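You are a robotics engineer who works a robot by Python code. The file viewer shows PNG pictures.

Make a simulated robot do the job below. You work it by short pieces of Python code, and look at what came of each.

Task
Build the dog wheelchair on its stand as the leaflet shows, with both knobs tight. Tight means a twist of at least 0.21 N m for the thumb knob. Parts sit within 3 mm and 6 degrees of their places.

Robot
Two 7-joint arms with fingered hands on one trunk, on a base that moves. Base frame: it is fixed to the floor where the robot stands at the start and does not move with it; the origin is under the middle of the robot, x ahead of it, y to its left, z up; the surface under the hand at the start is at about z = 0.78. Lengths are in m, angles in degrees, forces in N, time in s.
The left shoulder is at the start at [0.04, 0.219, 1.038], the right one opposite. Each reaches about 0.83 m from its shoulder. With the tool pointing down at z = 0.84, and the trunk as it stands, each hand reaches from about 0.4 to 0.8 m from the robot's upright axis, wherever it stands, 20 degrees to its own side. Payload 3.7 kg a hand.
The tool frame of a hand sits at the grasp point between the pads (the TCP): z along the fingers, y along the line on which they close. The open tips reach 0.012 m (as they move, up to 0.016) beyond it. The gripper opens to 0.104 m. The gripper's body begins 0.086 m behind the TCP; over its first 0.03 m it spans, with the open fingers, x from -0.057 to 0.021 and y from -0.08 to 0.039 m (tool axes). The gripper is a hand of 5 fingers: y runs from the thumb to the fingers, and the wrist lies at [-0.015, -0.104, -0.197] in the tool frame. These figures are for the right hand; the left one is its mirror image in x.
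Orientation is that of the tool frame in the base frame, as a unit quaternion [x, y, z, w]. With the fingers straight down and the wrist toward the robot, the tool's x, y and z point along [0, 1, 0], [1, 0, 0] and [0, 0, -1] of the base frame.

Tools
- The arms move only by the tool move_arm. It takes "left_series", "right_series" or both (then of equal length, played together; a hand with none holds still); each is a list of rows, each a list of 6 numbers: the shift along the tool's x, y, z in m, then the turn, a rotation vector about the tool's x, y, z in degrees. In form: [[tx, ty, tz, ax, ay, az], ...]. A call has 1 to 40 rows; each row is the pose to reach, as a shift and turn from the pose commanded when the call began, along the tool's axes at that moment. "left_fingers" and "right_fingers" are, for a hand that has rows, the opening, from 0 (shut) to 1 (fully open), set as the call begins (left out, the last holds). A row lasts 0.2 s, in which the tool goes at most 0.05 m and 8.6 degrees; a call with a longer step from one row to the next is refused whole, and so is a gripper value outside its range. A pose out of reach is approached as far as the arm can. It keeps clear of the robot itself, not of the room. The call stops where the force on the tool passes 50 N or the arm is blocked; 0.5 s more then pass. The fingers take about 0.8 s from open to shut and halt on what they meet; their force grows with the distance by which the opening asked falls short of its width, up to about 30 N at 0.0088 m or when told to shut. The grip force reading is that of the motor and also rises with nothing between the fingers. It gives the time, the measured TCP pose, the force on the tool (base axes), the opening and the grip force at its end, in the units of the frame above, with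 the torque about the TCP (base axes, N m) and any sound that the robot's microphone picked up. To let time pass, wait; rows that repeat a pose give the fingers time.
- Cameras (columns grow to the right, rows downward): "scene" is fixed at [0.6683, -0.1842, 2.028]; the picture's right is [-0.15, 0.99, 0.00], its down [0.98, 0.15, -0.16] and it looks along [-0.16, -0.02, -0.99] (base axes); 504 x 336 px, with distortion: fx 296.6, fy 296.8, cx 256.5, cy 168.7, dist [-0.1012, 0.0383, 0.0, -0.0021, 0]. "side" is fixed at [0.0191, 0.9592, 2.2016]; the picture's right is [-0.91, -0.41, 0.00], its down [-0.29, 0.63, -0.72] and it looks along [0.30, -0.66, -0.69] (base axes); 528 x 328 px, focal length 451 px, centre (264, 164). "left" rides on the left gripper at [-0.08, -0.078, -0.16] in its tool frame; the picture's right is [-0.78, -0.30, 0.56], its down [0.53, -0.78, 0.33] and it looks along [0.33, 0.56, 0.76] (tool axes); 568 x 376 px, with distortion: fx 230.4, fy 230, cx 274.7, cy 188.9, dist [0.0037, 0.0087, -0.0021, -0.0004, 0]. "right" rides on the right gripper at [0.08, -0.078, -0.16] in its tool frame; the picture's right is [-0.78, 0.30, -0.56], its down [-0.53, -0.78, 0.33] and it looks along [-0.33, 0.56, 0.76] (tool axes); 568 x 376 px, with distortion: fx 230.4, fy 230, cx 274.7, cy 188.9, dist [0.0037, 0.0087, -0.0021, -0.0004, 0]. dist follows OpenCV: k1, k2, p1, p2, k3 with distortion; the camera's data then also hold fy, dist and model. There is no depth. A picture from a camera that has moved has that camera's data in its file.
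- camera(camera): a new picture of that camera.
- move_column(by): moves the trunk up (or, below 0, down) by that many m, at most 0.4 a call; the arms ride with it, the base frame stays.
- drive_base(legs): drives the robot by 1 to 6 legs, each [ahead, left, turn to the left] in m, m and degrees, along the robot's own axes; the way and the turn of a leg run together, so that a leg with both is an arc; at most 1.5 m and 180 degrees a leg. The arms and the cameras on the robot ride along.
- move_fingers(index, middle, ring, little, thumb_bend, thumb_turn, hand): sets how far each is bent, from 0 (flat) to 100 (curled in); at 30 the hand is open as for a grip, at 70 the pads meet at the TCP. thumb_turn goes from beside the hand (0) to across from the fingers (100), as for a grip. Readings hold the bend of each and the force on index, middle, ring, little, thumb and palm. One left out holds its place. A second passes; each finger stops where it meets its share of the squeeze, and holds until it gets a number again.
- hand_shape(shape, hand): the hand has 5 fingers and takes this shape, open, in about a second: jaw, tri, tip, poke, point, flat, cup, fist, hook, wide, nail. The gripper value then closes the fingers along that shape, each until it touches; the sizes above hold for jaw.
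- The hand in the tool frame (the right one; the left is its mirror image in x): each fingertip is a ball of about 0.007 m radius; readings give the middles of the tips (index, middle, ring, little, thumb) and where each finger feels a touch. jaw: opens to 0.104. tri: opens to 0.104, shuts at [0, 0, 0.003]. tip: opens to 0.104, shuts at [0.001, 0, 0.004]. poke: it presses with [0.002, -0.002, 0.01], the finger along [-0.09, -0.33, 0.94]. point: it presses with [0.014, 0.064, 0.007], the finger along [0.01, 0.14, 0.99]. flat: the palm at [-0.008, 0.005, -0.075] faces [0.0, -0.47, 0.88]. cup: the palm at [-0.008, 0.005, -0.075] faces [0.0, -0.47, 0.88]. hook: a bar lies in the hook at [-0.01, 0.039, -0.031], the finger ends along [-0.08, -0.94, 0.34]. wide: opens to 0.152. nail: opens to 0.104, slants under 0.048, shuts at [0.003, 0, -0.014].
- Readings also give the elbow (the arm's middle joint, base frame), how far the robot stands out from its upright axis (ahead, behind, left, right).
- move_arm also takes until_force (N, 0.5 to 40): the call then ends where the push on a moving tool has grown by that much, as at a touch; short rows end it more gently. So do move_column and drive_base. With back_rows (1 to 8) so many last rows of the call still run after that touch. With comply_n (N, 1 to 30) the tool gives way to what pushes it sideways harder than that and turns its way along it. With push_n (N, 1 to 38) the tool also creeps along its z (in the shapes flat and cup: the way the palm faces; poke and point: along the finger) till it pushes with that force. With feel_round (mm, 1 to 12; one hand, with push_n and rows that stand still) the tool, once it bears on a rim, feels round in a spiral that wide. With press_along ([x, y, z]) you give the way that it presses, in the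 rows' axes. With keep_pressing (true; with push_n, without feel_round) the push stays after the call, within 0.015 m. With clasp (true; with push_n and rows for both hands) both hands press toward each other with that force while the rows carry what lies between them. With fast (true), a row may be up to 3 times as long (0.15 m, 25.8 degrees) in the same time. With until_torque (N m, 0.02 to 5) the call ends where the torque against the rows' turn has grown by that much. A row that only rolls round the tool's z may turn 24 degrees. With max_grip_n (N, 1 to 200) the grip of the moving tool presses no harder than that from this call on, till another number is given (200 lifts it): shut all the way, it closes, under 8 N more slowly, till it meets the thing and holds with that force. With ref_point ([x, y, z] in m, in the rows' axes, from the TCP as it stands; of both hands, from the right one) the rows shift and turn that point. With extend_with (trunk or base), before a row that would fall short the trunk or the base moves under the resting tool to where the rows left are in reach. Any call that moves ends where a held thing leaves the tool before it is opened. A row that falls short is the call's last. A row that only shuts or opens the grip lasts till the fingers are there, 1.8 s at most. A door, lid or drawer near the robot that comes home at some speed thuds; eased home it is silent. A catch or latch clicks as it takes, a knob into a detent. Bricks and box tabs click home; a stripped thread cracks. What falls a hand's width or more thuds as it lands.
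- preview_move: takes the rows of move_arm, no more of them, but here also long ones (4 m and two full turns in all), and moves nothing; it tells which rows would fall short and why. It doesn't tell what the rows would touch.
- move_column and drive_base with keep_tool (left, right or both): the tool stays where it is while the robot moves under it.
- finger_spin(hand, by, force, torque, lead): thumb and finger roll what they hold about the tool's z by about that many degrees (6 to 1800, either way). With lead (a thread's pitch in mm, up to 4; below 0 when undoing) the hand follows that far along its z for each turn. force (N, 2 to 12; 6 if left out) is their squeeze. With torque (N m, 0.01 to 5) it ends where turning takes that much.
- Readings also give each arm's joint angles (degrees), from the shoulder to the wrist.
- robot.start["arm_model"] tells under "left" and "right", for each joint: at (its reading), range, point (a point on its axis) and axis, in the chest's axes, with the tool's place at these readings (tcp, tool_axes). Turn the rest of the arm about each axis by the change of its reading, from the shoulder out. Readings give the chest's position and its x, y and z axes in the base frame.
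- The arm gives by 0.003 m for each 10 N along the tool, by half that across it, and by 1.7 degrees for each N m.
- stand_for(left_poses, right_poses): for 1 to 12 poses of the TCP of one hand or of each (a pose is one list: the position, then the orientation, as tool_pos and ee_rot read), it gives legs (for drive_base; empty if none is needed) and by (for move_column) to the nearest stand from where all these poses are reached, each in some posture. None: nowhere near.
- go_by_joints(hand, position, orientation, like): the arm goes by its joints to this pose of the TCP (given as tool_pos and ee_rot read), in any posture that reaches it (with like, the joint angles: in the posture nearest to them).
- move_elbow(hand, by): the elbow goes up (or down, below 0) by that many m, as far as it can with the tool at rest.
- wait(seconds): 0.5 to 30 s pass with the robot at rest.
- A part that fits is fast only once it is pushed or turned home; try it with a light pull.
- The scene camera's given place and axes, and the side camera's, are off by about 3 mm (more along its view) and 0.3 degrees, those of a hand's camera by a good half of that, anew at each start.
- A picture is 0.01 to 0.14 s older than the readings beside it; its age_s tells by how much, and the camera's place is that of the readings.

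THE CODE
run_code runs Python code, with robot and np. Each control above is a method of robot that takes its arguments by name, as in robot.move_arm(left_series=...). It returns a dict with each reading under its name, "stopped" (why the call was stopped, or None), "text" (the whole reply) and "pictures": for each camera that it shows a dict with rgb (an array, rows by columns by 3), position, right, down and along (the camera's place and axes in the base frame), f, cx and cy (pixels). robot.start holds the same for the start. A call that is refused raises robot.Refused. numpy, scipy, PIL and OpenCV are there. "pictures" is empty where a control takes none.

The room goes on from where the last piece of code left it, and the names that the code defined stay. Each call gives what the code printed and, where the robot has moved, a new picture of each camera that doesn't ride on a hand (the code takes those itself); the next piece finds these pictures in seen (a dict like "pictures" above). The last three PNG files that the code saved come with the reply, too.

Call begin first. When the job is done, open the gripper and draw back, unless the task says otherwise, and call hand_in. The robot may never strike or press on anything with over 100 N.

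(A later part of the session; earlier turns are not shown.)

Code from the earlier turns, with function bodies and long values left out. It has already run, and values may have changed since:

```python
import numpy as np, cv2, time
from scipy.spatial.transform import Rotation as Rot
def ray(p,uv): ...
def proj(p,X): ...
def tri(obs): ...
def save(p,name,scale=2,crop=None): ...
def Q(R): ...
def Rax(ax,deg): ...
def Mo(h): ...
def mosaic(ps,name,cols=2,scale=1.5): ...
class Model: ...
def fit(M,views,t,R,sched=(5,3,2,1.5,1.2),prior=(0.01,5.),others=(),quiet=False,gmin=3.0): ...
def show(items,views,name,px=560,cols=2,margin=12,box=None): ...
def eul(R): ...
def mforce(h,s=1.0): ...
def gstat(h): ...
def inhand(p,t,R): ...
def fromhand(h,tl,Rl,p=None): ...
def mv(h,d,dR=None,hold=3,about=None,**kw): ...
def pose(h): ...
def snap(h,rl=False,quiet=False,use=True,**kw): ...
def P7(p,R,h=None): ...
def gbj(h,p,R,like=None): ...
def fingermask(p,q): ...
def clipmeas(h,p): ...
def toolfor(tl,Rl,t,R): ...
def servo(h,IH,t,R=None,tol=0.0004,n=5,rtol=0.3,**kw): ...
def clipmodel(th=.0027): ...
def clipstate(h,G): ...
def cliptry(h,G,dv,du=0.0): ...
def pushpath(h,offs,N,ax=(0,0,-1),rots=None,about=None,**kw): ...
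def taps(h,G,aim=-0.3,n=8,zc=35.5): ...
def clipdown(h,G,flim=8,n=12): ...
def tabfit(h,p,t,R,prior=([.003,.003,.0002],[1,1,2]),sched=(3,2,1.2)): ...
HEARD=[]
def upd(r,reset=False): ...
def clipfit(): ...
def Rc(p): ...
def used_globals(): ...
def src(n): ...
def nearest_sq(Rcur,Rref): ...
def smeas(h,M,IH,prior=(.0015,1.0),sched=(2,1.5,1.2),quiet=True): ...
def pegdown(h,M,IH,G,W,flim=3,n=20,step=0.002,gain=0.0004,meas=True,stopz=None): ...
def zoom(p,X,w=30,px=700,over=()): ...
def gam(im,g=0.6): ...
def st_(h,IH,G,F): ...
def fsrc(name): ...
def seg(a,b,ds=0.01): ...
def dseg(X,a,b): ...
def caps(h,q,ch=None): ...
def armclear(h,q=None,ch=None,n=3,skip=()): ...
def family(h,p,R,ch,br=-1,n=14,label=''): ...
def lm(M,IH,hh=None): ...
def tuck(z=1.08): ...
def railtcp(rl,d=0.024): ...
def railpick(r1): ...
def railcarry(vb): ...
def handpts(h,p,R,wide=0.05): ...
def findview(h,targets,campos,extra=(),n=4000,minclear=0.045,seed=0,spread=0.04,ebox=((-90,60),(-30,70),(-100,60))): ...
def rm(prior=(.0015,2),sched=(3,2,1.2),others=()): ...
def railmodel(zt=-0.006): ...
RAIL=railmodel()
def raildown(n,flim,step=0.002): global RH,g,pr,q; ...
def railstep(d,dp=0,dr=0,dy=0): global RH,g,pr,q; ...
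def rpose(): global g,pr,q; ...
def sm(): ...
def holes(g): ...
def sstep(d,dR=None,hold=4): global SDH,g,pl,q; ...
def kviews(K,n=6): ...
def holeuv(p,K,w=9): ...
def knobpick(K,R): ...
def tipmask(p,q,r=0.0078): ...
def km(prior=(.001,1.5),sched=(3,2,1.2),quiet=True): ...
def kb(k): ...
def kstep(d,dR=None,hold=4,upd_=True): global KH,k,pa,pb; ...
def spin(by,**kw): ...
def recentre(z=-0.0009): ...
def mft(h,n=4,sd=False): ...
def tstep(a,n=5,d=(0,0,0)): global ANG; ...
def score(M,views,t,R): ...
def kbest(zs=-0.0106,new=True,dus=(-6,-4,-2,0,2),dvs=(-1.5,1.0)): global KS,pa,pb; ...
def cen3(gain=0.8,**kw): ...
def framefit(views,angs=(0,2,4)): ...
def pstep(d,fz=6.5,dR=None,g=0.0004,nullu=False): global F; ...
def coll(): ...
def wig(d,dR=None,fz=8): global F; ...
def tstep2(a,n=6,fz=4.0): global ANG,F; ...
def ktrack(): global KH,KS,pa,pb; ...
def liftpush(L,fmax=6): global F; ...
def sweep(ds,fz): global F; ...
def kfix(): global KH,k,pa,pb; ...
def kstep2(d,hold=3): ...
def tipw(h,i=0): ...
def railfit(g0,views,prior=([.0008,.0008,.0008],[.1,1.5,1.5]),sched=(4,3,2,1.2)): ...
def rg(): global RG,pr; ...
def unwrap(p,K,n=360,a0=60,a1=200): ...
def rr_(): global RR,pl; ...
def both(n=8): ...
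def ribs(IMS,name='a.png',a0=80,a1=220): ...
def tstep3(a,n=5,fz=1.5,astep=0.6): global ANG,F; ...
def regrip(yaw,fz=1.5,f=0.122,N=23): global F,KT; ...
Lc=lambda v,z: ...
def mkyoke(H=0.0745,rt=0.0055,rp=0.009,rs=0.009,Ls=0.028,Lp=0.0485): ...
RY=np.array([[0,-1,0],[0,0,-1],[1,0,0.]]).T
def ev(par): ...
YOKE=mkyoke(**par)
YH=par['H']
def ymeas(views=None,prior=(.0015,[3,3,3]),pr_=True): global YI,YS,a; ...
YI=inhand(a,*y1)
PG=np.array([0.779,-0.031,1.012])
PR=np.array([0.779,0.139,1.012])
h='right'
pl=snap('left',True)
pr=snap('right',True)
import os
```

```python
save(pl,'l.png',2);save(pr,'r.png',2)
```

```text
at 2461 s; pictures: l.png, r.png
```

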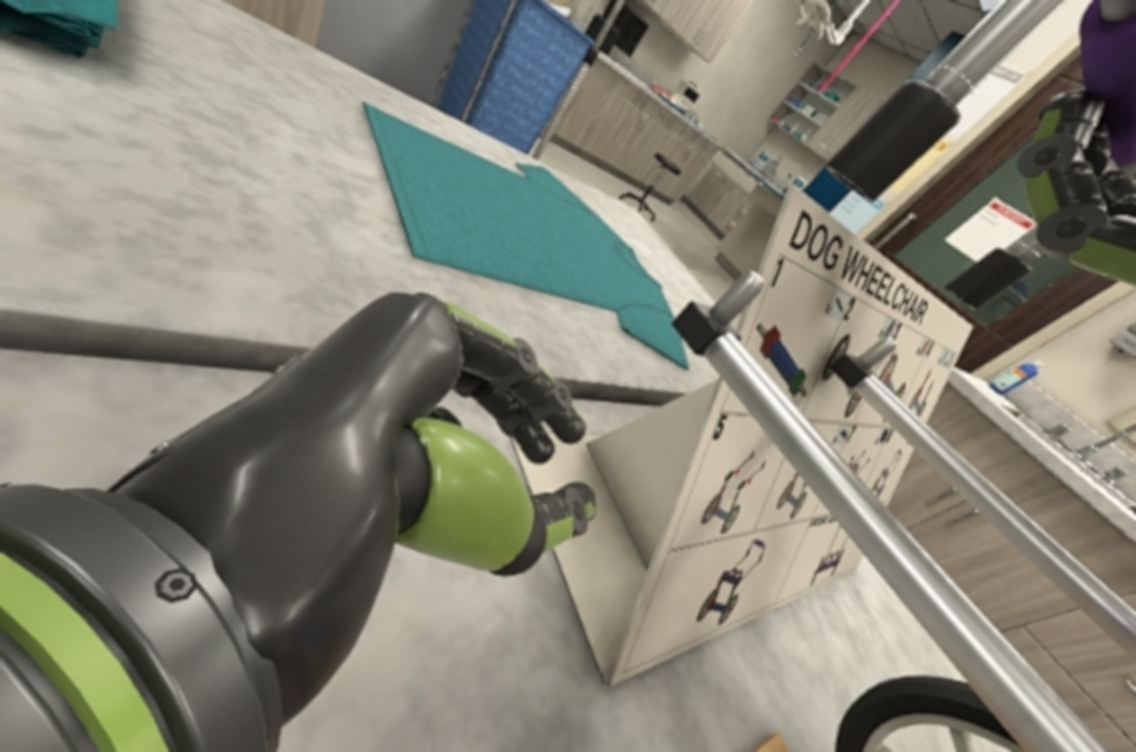

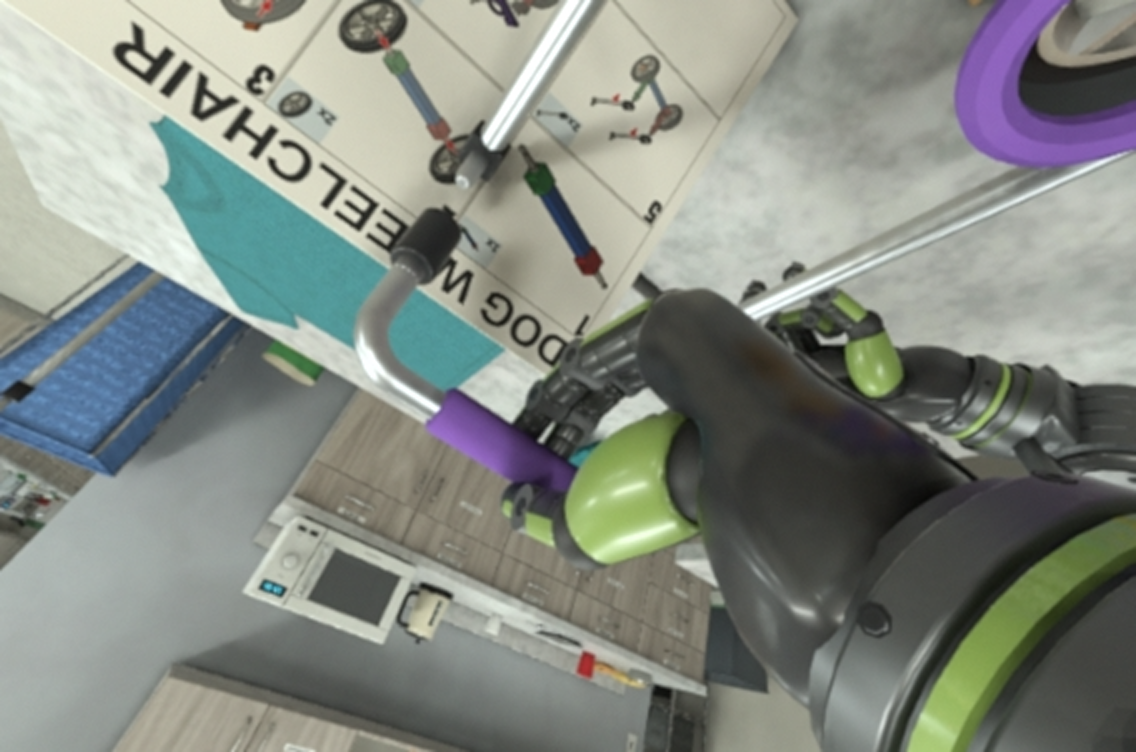

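```python
tp,tR=pr['tool']
R0=np.eye(3)
t0=tp+tR@np.array([-0.0005,-0.002,0.002])-np.array([0,0,YH])
YS=fit(YOKE,[pl,pr],t0,R0,sched=(5,4,3,2,1.2),prior=(.003,4))
YI=inhand(pr,*YS)
print(YS[0],np.round(eul(YS[1]),2), 'pad in hand',((YI[0]+YI[1]@[0,0,YH])*1e3).round(1))
for s in(-1,1): print('mouth',(YS[0]+YS[1]@[0,s*0.085,0]).round(4))
show([(YOKE,*YS)],[pl,pr],'y.png',px=700)
mosaic([gam(zoom(pl,PR+[0,0,-0.01],25,560,over=[PR])),gam(zoom(pl,PG+[0,0,-0.01],25,560,over=[PG])),gam(zoom(pr,PG+[0,0,-0.01],25,560,over=[PG])),gam(zoom(pr,PR+[0,0,-0.01],25,560,over=[PR]))],'z.png',2,1)
print(proj(pl,PR+[0,0,-0.01]),proj(pl,PG+[0,0,-0.01]),proj(pr,PG+[0,0,-0.01]),proj(pr,PR+[0,0,-0.01]))
```

```text
fit n 181 med 0.4 inl 0.58 t [0.7761 0.057  1.053 ] d [-0.48  1.28 -0.35  0.67  0.51 -0.82] sd [0.12 0.1  0.05 0.04 0.13 0.05]
[0.7761 0.057  1.053 ] [-0.82  0.51  0.66] pad in hand [-0.9 -1.6  2.2]
mouth [ 0.7748 -0.028   1.052 ]
mouth [0.7773 0.142  1.054 ]
[[366.315  151.1431]] [[436.3901 176.7386]] [[236.7044  84.2398]] [[349.1295 176.129 ]]
at 2461 s; pictures: y.png, z.png
```

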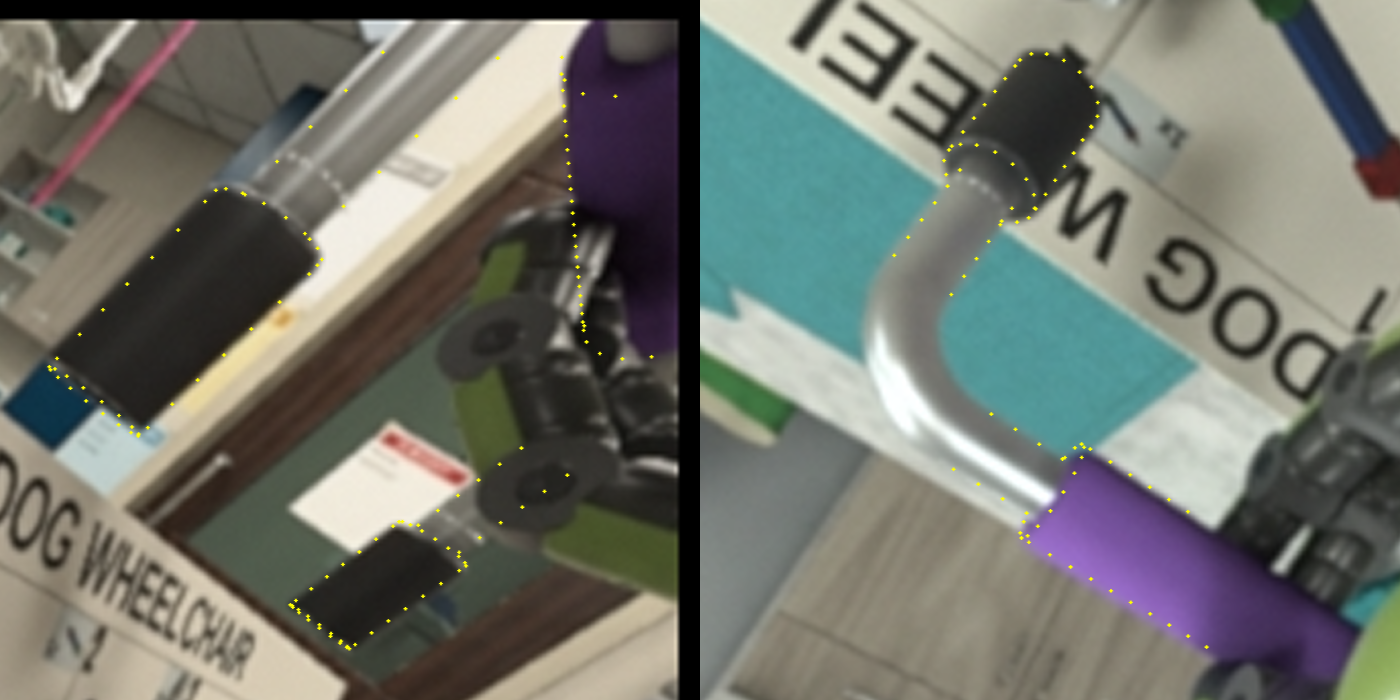

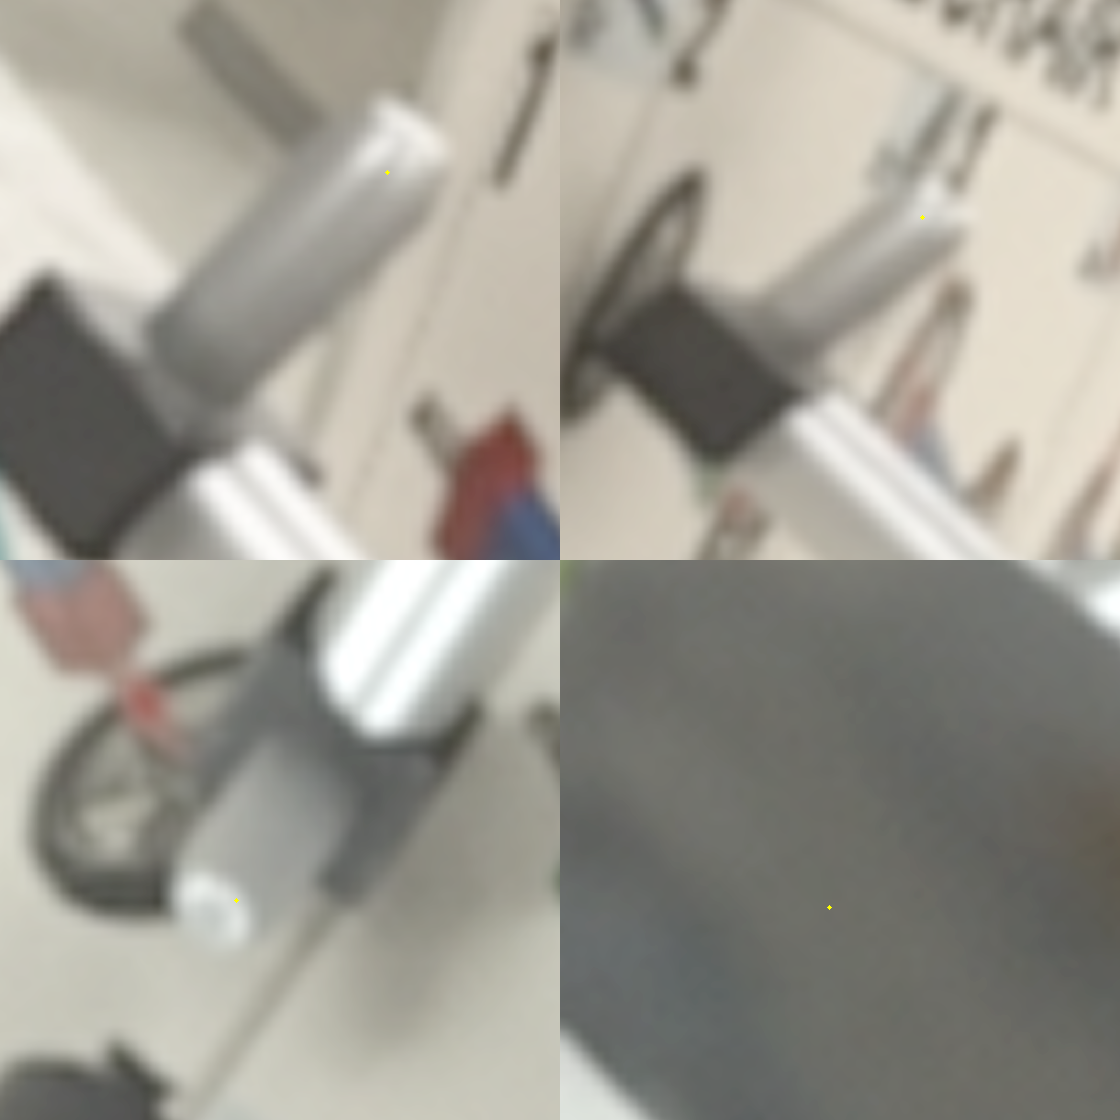

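```python
Xg,e=tri([(pl,(444.9,170.0)),(pr,(230.6,90.9))]);print('green top',Xg.round(4),e.round(4))
o,d=ray(pl,(378.4,137.6))
for v in(0.138,0.139,0.140,0.141,0.142):
    print(v,(o+d*(v-o[1])/d[1]).round(4))
import inspect
for k in ['RAIL','YOKE']:
    M=globals()[k];print(k,type(M),{a:(type(b),getattr(b,'shape',None)) for a,b in vars(M).items()})
try: fsrc('Model')
except Exception as e: print(e)
```

```text
green top [ 0.78   -0.0321  1.0139] [0.0004 0.0004]
0.138 [0.7804 0.138  1.015 ]
0.139 [0.7799 0.139  1.0152]
0.14 [0.7793 0.14   1.0154]
0.141 [0.7787 0.141  1.0156]
0.142 [0.7781 0.142  1.0157]
RAIL <class 'Model'> {'boxes': (<class 'list'>, None), 'cyls': (<class 'list'>, None), 'P': (<class 'list'>, None), 'T': (<class 'list'>, None), 'sil': (<class 'list'>, None)}
YOKE <class 'Model'> {'boxes': (<class 'list'>, None), 'cyls': (<class 'list'>, None), 'P': (<class 'list'>, None), 'T': (<class 'list'>, None), 'sil': (<class 'list'>, None)}
None
at 2461 s; pictures: none, as the robot has not moved
```

```python
print(RAIL.boxes);print(RAIL.cyls);print(YOKE.cyls)
print([m for m in dir(Model) if not m.startswith('__')])
fsrc('vis_samples')
```

```text
[(array([-0.0135, -0.0135, -0.013 ]), array([0.0405, 0.0135, 0.013 ])), (array([ 0.221, -0.009, -0.013]), array([0.239, 0.009, 0.001]))]
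[(array([ 0.0405,  0.    , -0.006 ]), array([ 0.221,  0.   , -0.006]), 0.006), (array([0.23 , 0.   , 0.001]), array([0.23 , 0.   , 0.018]), 0.005)]
[(array([ 0.    , -0.0479,  0.0737]), array([0.    , 0.0479, 0.0737]), 0.009499999999999998), (array([ 0.   , -0.085,  0.   ]), array([ 0.   , -0.085,  0.028]), 0.009000000000000001), (array([ 0.   , -0.085,  0.028]), array([ 0.    , -0.085 ,  0.0537]), 0.0055), (array([ 0.    , -0.0479,  0.0737]), array([ 0.    , -0.065 ,  0.0737]), 0.0055), (array([0.   , 0.085, 0.   ]), array([0.   , 0.085, 0.028]), 0.009000000000000001), (array([0.   , 0.085, 0.028]), array([0.    , 0.085 , 0.0537]), 0.0055), (array([0.    , 0.0479, 0.0737]), array([0.    , 0.065 , 0.0737]), 0.0055)]
['box', 'circle', 'cyl', 'line', 'occl', 'rect', 'samples']
box (s, lo, hi, edges=True)
circle (s, c, ax, r, n=None)
cyl (s, a, b, r, rims=(), sil=True, solid=True)
line (s, a, b, ds=0.003, m=0.0012)
occl (s, P, c, eps=0.0003)
rect (s, c, e1, e2)
samples (s, c)
at 2461 s; pictures: none, as the robot has not moved
```

```python
TIP=Model()  # origin: pin's foot on the block's top
TIP.box([-0.009,-0.009,-0.014],[0.009,0.009,0.0])
TIP.cyl([0,0,0.0005],[0,0,0.020],0.005)
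TIP.cyl([-0.17,0,-0.007],[-0.0095,0,-0.007],0.006)
Rp=Rax([0,1,0],2)
gG=fit(TIP,[pl,pr],np.array([0.779,-0.032,0.990]),Rp,sched=(4,3,2,1.2),prior=(.002,[.5,1.5,1.]))
gR=fit(TIP,[pl,pr],np.array([0.779,0.139,0.991]),Rp,sched=(4,3,2,1.2),prior=(.002,[.5,1.5,1.]))
for g_ in(gG,gR): print(g_[0].round(4),np.round(eul(g_[1]),2),'top',(g_[0]+g_[1]@[0,0,0.024]).round(4))
show([(TIP,*gG)],[pl,pr],'g.png',px=600,box=(gG[0],0.07))
show([(TIP,*gR)],[pl,pr],'rr.png',px=600,box=(gR[0]-[0.03,0,0],0.14))
```

```text
fit n 180 med 0.35 inl 0.61 t [ 0.7785 -0.0318  0.9923] d [-0.46  0.2   2.31  0.35 -0.68  1.65] sd [0.17 0.12 0.12 0.4  0.08 0.18]
fit n 146 med 0.22 inl 0.84 t [0.7803 0.1373 0.9919] d [ 1.31 -1.69  0.93  0.21 -0.36 -1.28] sd [0.22 0.27 0.11 0.44 0.06 0.14]
[ 0.7785 -0.0318  0.9923] [1.66 1.31 0.34] top [ 0.7791 -0.0319  1.0163]
[0.7803 0.1373 0.9919] [-1.27  1.64  0.22] top [0.781  0.1372 1.0159]
at 2461 s; pictures: g.png, rr.png
```

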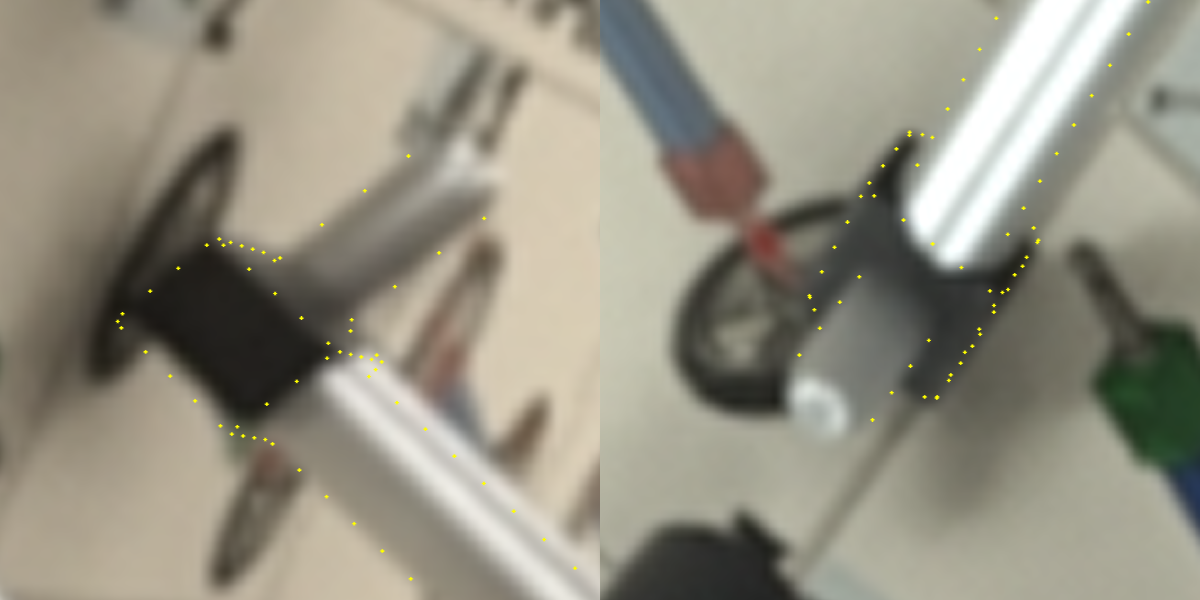

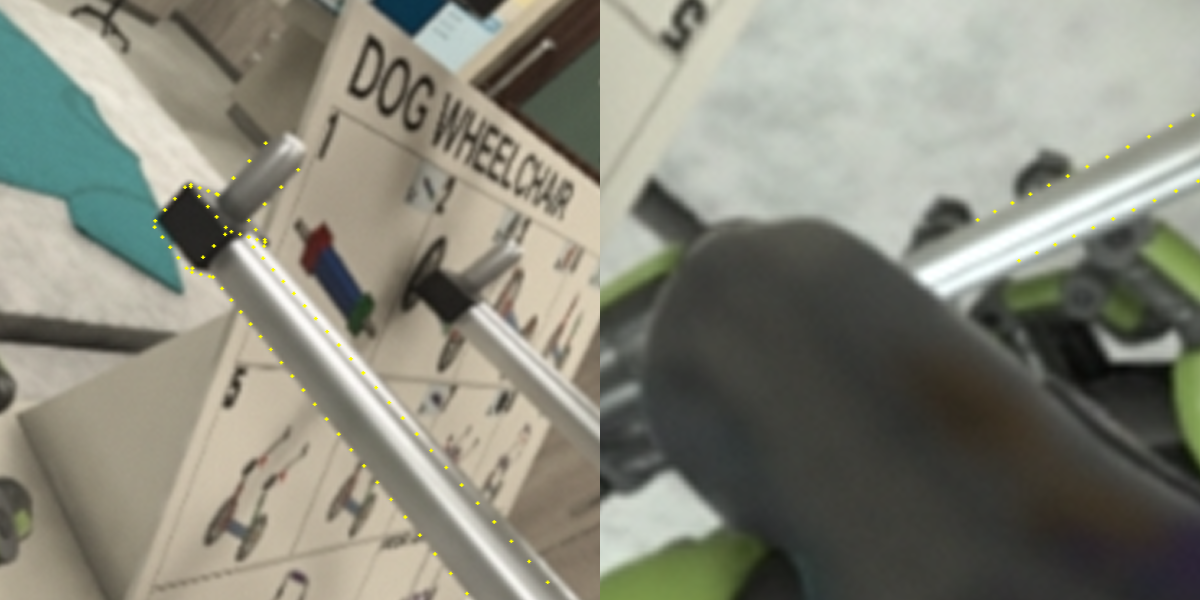

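```python
PG=np.array([0.7796,-0.0320,1.015]);PR=np.array([0.7802,0.1380,1.015])
def ytarget(dz,pitch=1.5):
    y=(PR-PG);y/=np.linalg.norm(y);z=Rax([0,1,0],pitch)@[0,0,1.];z-=y*(z@y);z/=np.linalg.norm(z);R=np.c_[np.cross(y,z),y,z]
    return (PG+PR)/2+z*dz,R
def ymove(dz,gain=1.0,**kw):
    t1,R1=ytarget(dz);t,R=YS
    dR=Rot.from_rotvec(Rot.from_matrix(R1@R.T).as_rotvec()*gain).as_matrix()
    return mv(h,(t1-t)*gain,dR,about=t,**kw)
F0=mforce(h,1.5);print('F0',F0.round(2))
print(ymove(0.008).round(2))
def ylook(name='y.png'):
    global YS,YI,pl,pr
    pl=snap('left',True,quiet=True);pr=snap('right',True,quiet=True)
    YS=fit(YOKE,[pl,pr],*fromhand(h,*YI,p=pr),sched=(3,2,1.2),prior=(.0015,2),quiet=True);YI=inhand(pr,*YS)
    print('yoke',YS[0].round(4),np.round(eul(YS[1]),2),'pad in hand',((YI[0]+YI[1]@[0,0,YH])*1e3).round(1))
    for s,P_ in((-1,PG),(1,PR)): print(' mouth-pin',((YS[0]+YS[1]@[0,s*0.085,0]-P_)*1e3).round(1))
    mosaic([gam(zoom(pl,PR+[0,0,-0.003],36,500)),gam(zoom(pl,PG+[0,0,-0.003],24,500)),gam(zoom(pr,PG+[0,0,-0.003],24,500))],name,3,1)
ylook()
```

```text
F0 [-0.04  0.17 -0.58]
[ 0.3   0.01 -0.47]
yoke [0.781  0.0513 1.0233] [-0.59  0.12 -0.93] pad in hand [-1.4 -2.2  1.3]
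 mouth-pin [ 0.5 -1.7  9.7]
 mouth-pin [ 1.7 -1.7  6.9]
at 2465 s; pictures: scene, side, y.png
```

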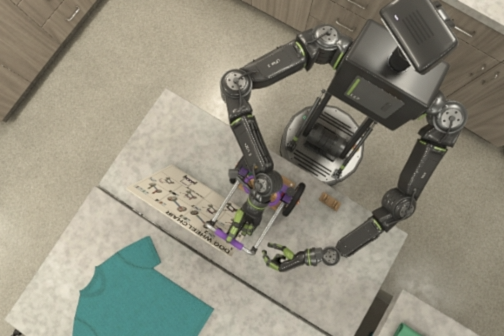

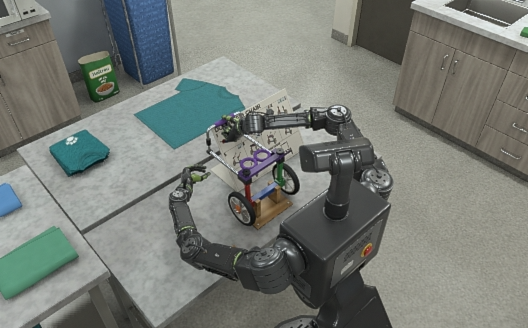

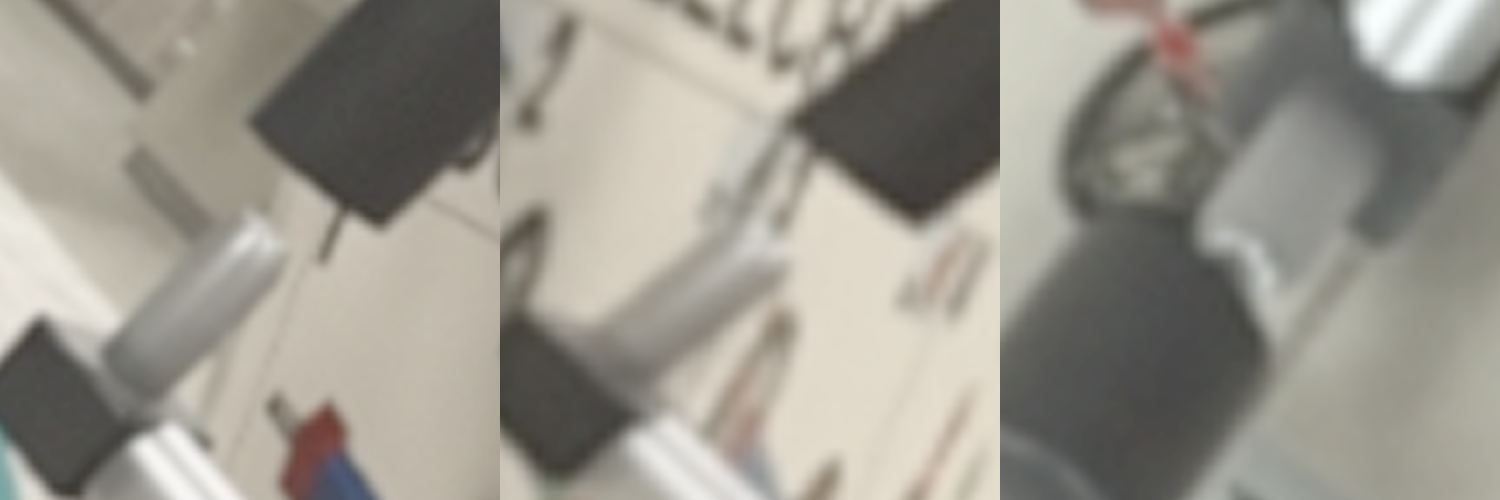

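```python
print(pose(h)[0].round(4),np.round(eul(pose(h)[1]@RY.T),2), pr['dx'],pl['dx'])
print(pr['tool'][0].round(4),np.round(eul(pr['tool'][1]@RY.T),2))
print('YI',YI[0].round(4),np.round(eul(RY@YI[1]),2))
show([(YOKE,*YS),(TIP,*gG),(TIP,*gR)],[pl,pr],'y.png',px=750,margin=30)
```

```text
[0.7802 0.0514 1.0951] [ 0.19  0.89 -0.46] [ 0.5715 -0.4534  0.4289  0.0674 -0.1167 -0.1113] [-0.6002 -0.9413 -1.0271 -0.0194 -0.0353 -0.0028]
[0.7798 0.051  1.0949] [ 0.09  0.9  -0.41]
YI [-0.0008  0.0715  0.0023] [-0.69 -0.77 -0.51]
at 2465 s; pictures: y.png
```

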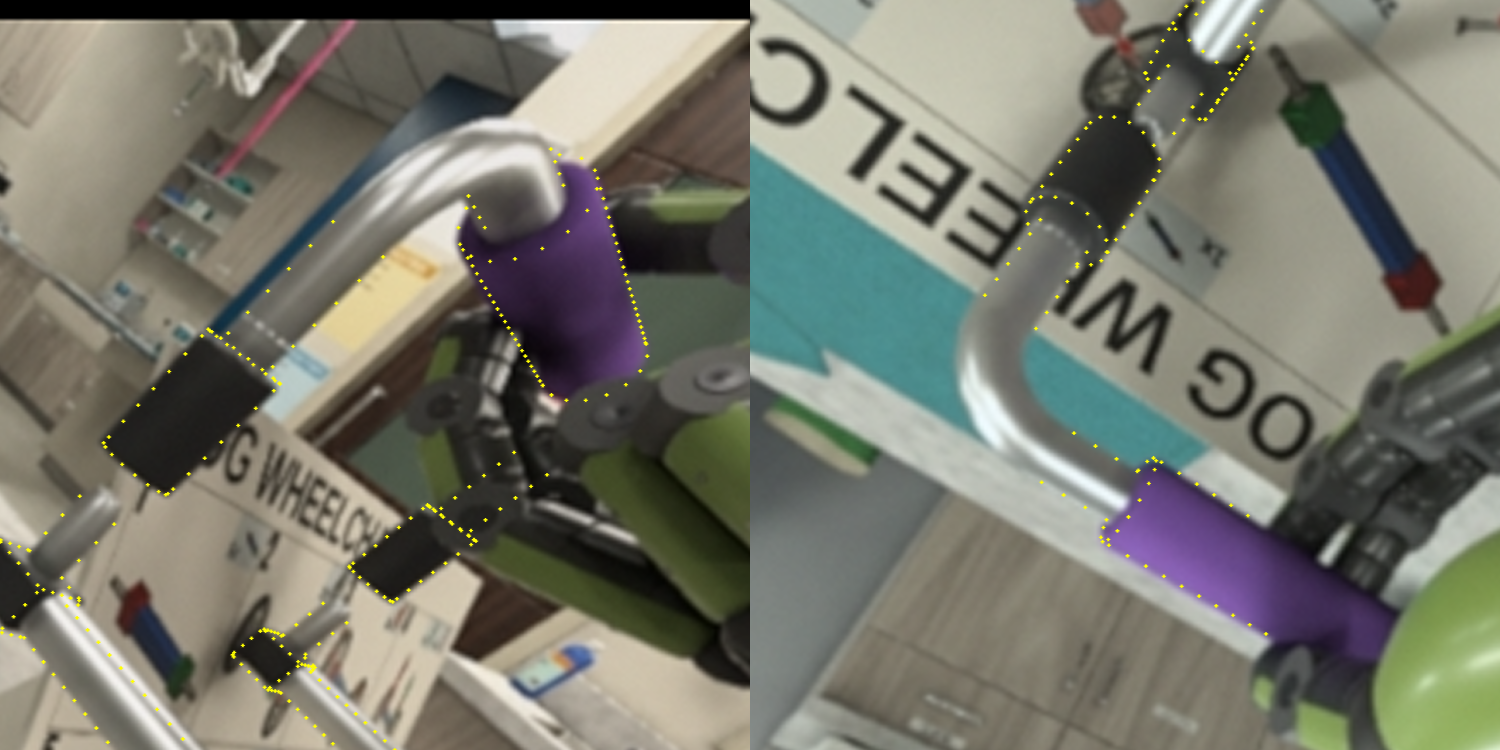

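```python
TIP=Model()
TIP.box([-0.009,-0.009,-0.014],[0.009,0.009,0.0])
TIP.cyl([0,0,0.0005],[0,0,0.020],0.0042)
TIP.cyl([-0.10,0,-0.007],[-0.0095,0,-0.007],0.006)
print(ymove(0.003,0.8).round(2))
ylook()
gG=fit(TIP,[pl,pr],gG[0],Rax([0,1,0],1.5),sched=(2,1.2),prior=(.001,[.3,.5,.5]),others=[(YOKE,*YS)])
gR=fit(TIP,[pl,pr],gR[0],Rax([0,1,0],1.5),sched=(2,1.2),prior=(.001,[.3,.5,.5]),others=[(YOKE,*YS)])
for g_ in(gG,gR): print(g_[0].round(4),np.round(eul(g_[1]),2),'top',(g_[0]+g_[1]@[0,0,0.023]).round(4))
```

```text
[-0.34 -0.25 -0.54]
yoke [0.7795 0.0521 1.018 ] [-0.07  1.76  0.01] pad in hand [-1.  -2.2  1.8]
 mouth-pin [-0.2 -0.9  3. ]
 mouth-pin [-0.6 -0.9  3. ]
fit n 137 med 0.36 inl 0.63 t [ 0.7781 -0.0314  0.9924] d [-0.41  0.4   0.06 -0.06 -0.02  0.3 ] sd [0.2  0.11 0.14 0.29 0.16 0.14]
fit n 81 med 0.13 inl 0.81 t [0.7811 0.1371 0.9919] d [ 0.83 -0.2  -0.03 -0.08 -0.3  -0.07] sd [0.32 0.5  0.19 0.29 0.14 0.34]
[ 0.7781 -0.0314  0.9924] [ 0.3   1.48 -0.06] top [ 0.7787 -0.0314  1.0154]
[0.7811 0.1371 0.9919] [-0.07  1.2  -0.08] top [0.7816 0.1371 1.0149]
at 2466 s; pictures: scene, side, y.png
```

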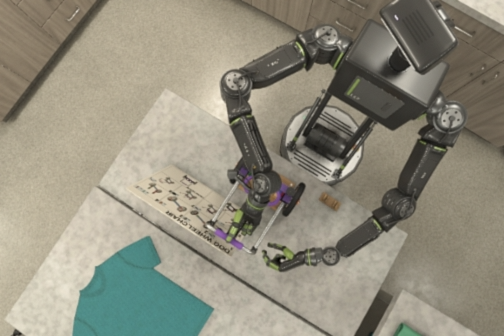

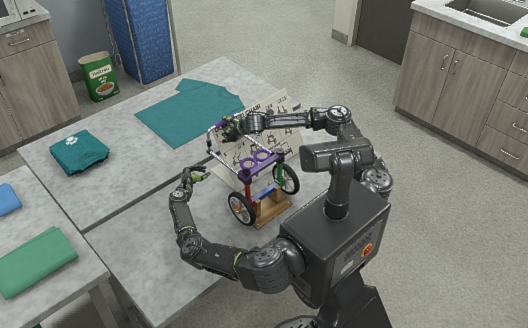

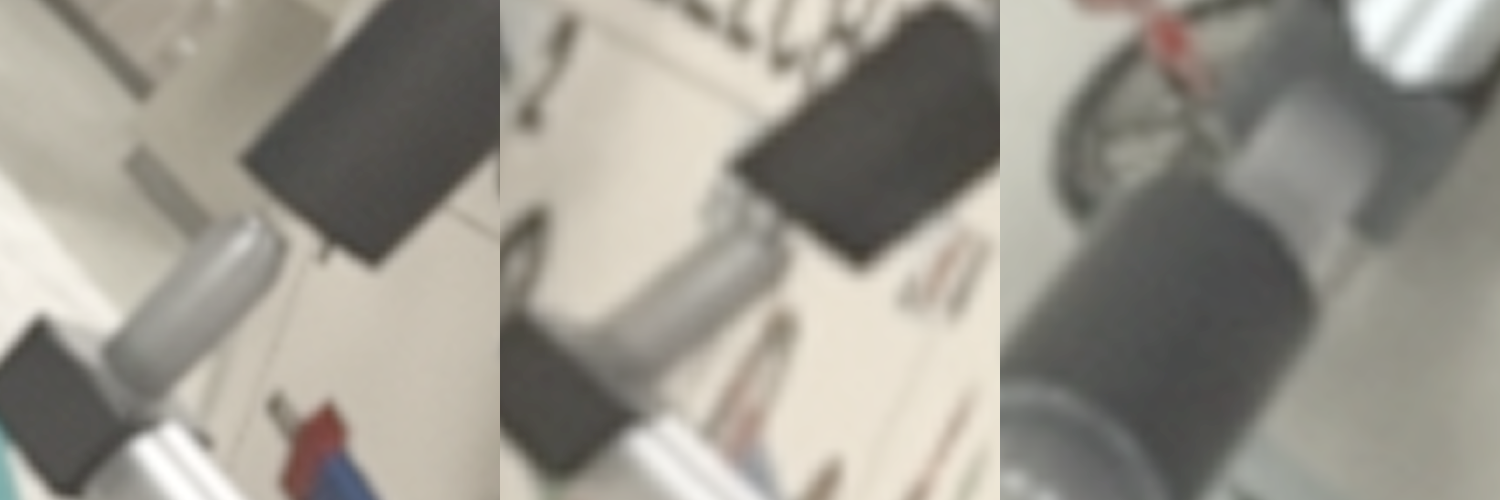

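```python
PG=np.array([0.7795,-0.0317,1.015]);PR=np.array([0.7810,0.1383,1.015])
print(ymove(0.001,0.85).round(2))
ylook()
```

```text
[ 0.28 -0.04 -0.85]
yoke [0.7786 0.053  1.0161] [ 0.37  2.19 -0.02] pad in hand [-1.  -1.9  1.6]
 mouth-pin [-0.4 -0.3  1.1]
 mouth-pin [-3.  -0.3  1. ]
at 2467 s; pictures: scene, side, y.png
```

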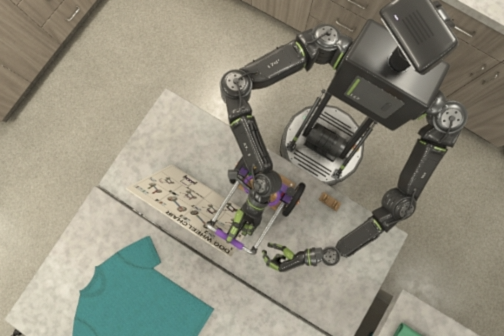

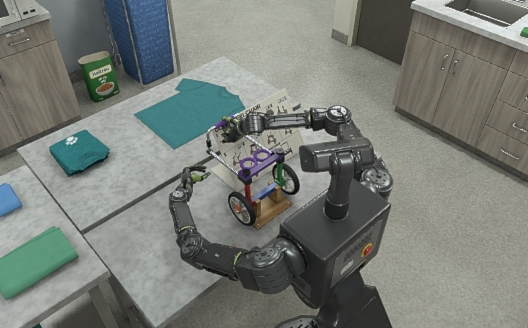

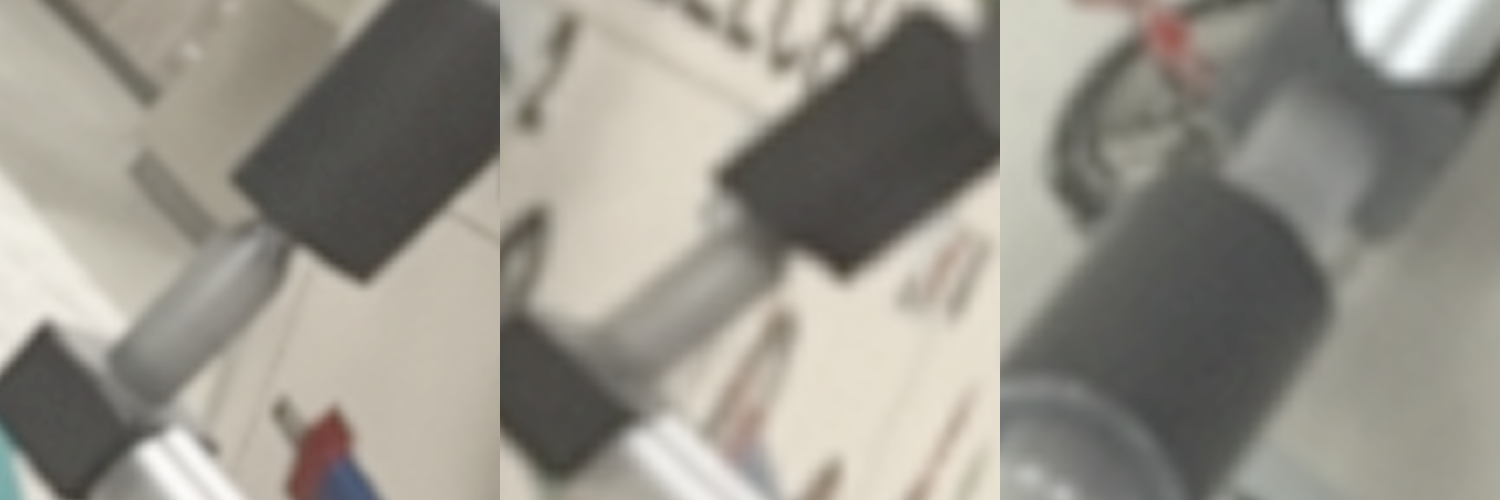

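```python
print(mv(h,[0.0003,0.0001,0],Rax([0,0,1],-0.55),about=PG).round(2))
ylook()
```

```text
[-0.21  0.32 -0.55]
yoke [0.7798 0.053  1.0168] [-0.5   2.27 -0.08] pad in hand [-1.1 -2.   1.6]
 mouth-pin [-0.5 -0.3  2. ]
 mouth-pin [-0.5 -0.3  1.7]
at 2467 s; pictures: scene, side, y.png
```

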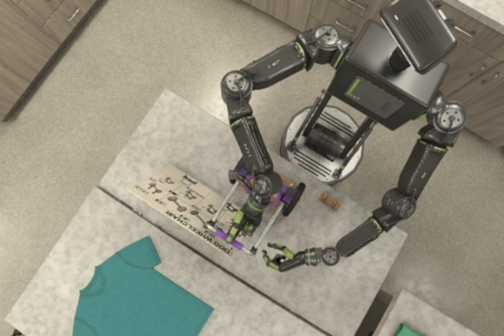

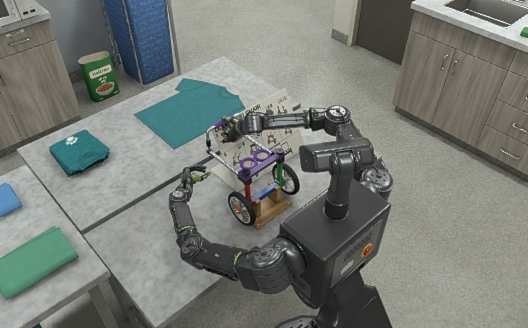

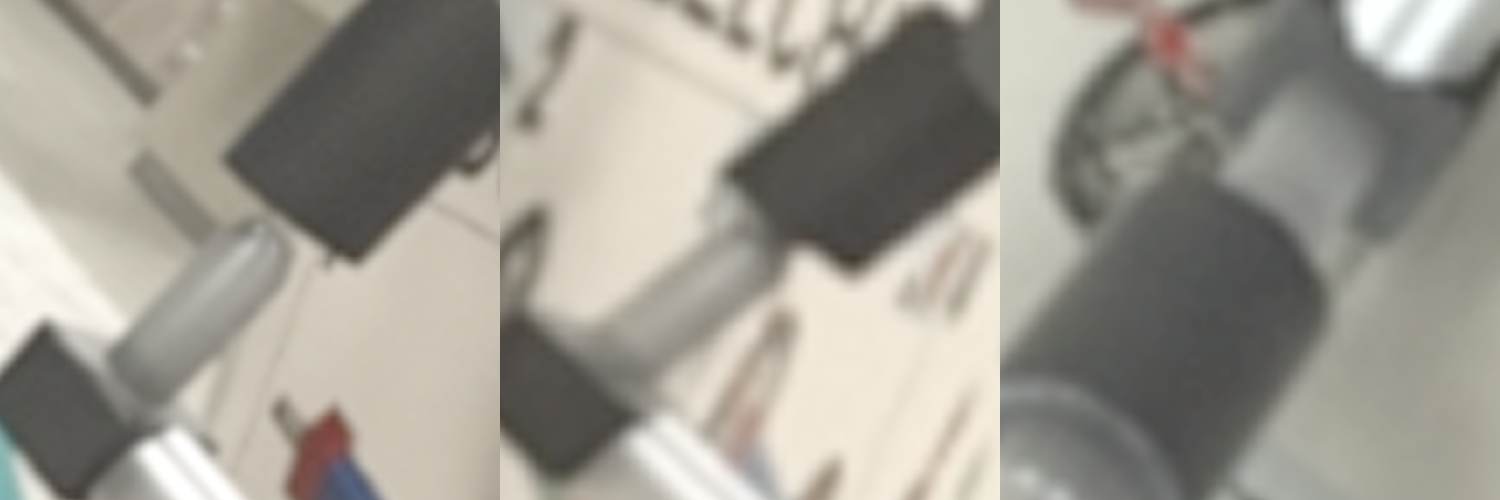

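```python
F0=mforce(h,1.5);print('F0',F0.round(2));nh=len(HEARD)
ZA=Rax([0,1,0],1.6)@np.array([0,0,1.])
for i in range(4):
    F=mv(h,-0.002*ZA,hold=4)-F0;print(pose(h)[0].round(4),F.round(2),Mo(h).round(2),HEARD[nh:])
    if np.linalg.norm(F)>1.5: break
ylook()
```

```text
F0 [-0.1   0.06 -0.59]
[0.7817 0.0528 1.0864] [ 0.27  0.06 -0.06] [-0.    0.03  0.01] []
[0.7819 0.0529 1.0842] [ 0.08  0.06 -0.17] [ 0.02 -0.    0.03] []
[0.782  0.0531 1.0823] [ 0.31  0.07 -0.2 ] [-0.03  0.02  0.  ] []
[0.782  0.053  1.0805] [ 0.25  0.01 -0.15] [0.01 0.   0.03] []
yoke [0.7793 0.0542 1.0092] [-0.66  2.17  0.76] pad in hand [-0.8 -2.   1.5]
 mouth-pin [-1.2  0.8 -6.9]
 mouth-pin [-0.6  0.9 -4.7]
at 2473 s; pictures: scene, side, y.png
```

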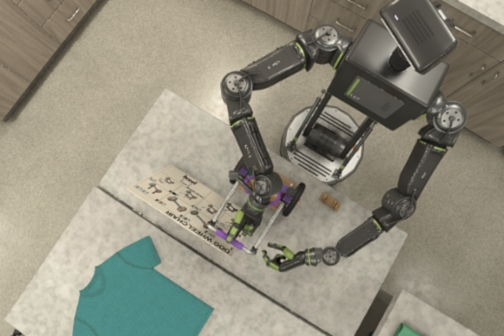

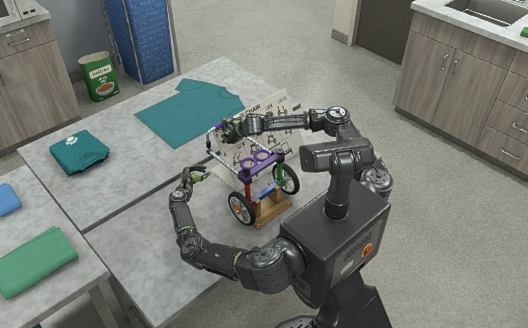

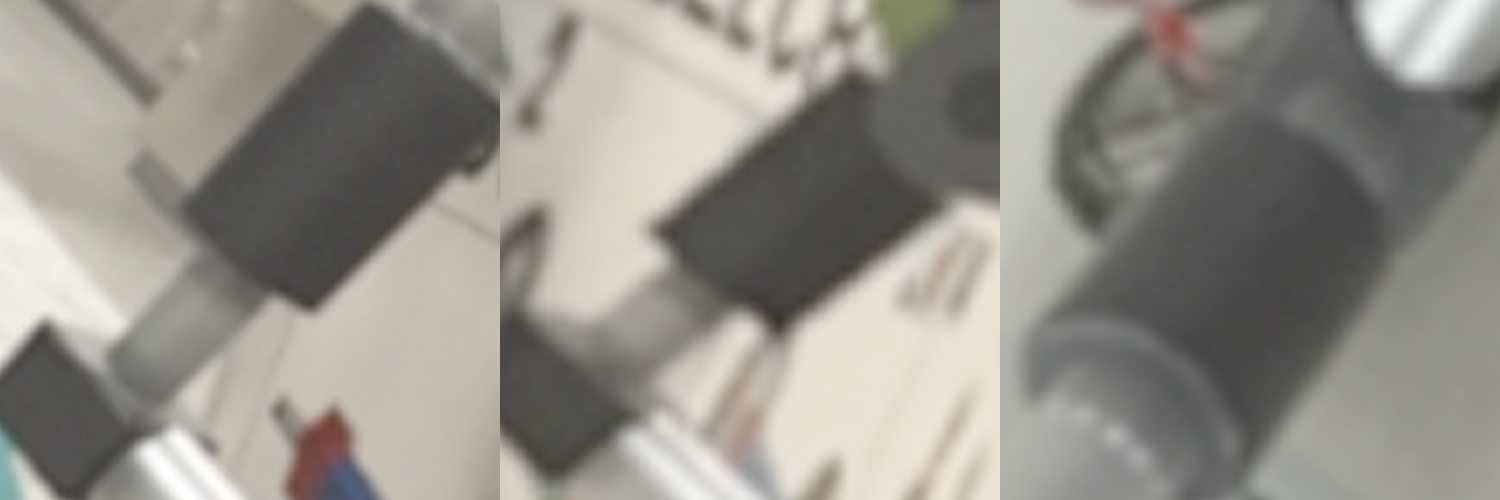

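```python
F=mv(h,-0.002*ZA,Rax([1,0,0],-0.45),about=YS[0],hold=4)-F0;print(pose(h)[0].round(4),F.round(2),Mo(h).round(2),HEARD[nh:])
for i in range(4):
    F=mv(h,-0.002*ZA,hold=4)-F0;print(pose(h)[0].round(4),F.round(2),Mo(h).round(2),HEARD[nh:])
    if np.linalg.norm(F)>1.5: break
ylook()
```

```text
[0.7816 0.0533 1.079 ] [ 0.24 -0.71  0.92] [-0.02  0.01  0.03] []
   **  heard : pop
[0.7816 0.0536 1.0769] [ 0.06 -0.32 -0.21] [-0.03  0.03 -0.01] [(2475.6, 'pop')]
[0.7817 0.0539 1.075 ] [-0.04 -0.34 -0.03] [-0.01  0.01 -0.02] [(2475.6, 'pop')]
[0.7821 0.0535 1.0731] [-0.23  0.26 -0.01] [ 0.04 -0.   -0.02] [(2475.6, 'pop')]
[0.7819 0.0534 1.0709] [-0.3   0.12 -0.04] [0.01 0.02 0.01] [(2475.6, 'pop')]
yoke [0.7792 0.0544 0.9982] [-0.17  2.46  0.59] pad in hand [-1.  -1.8  2.1]
 mouth-pin [ -0.5   1.1 -17.7]
 mouth-pin [ -1.5   1.1 -16. ]
at 2479 s; pictures: scene, side, y.png
```

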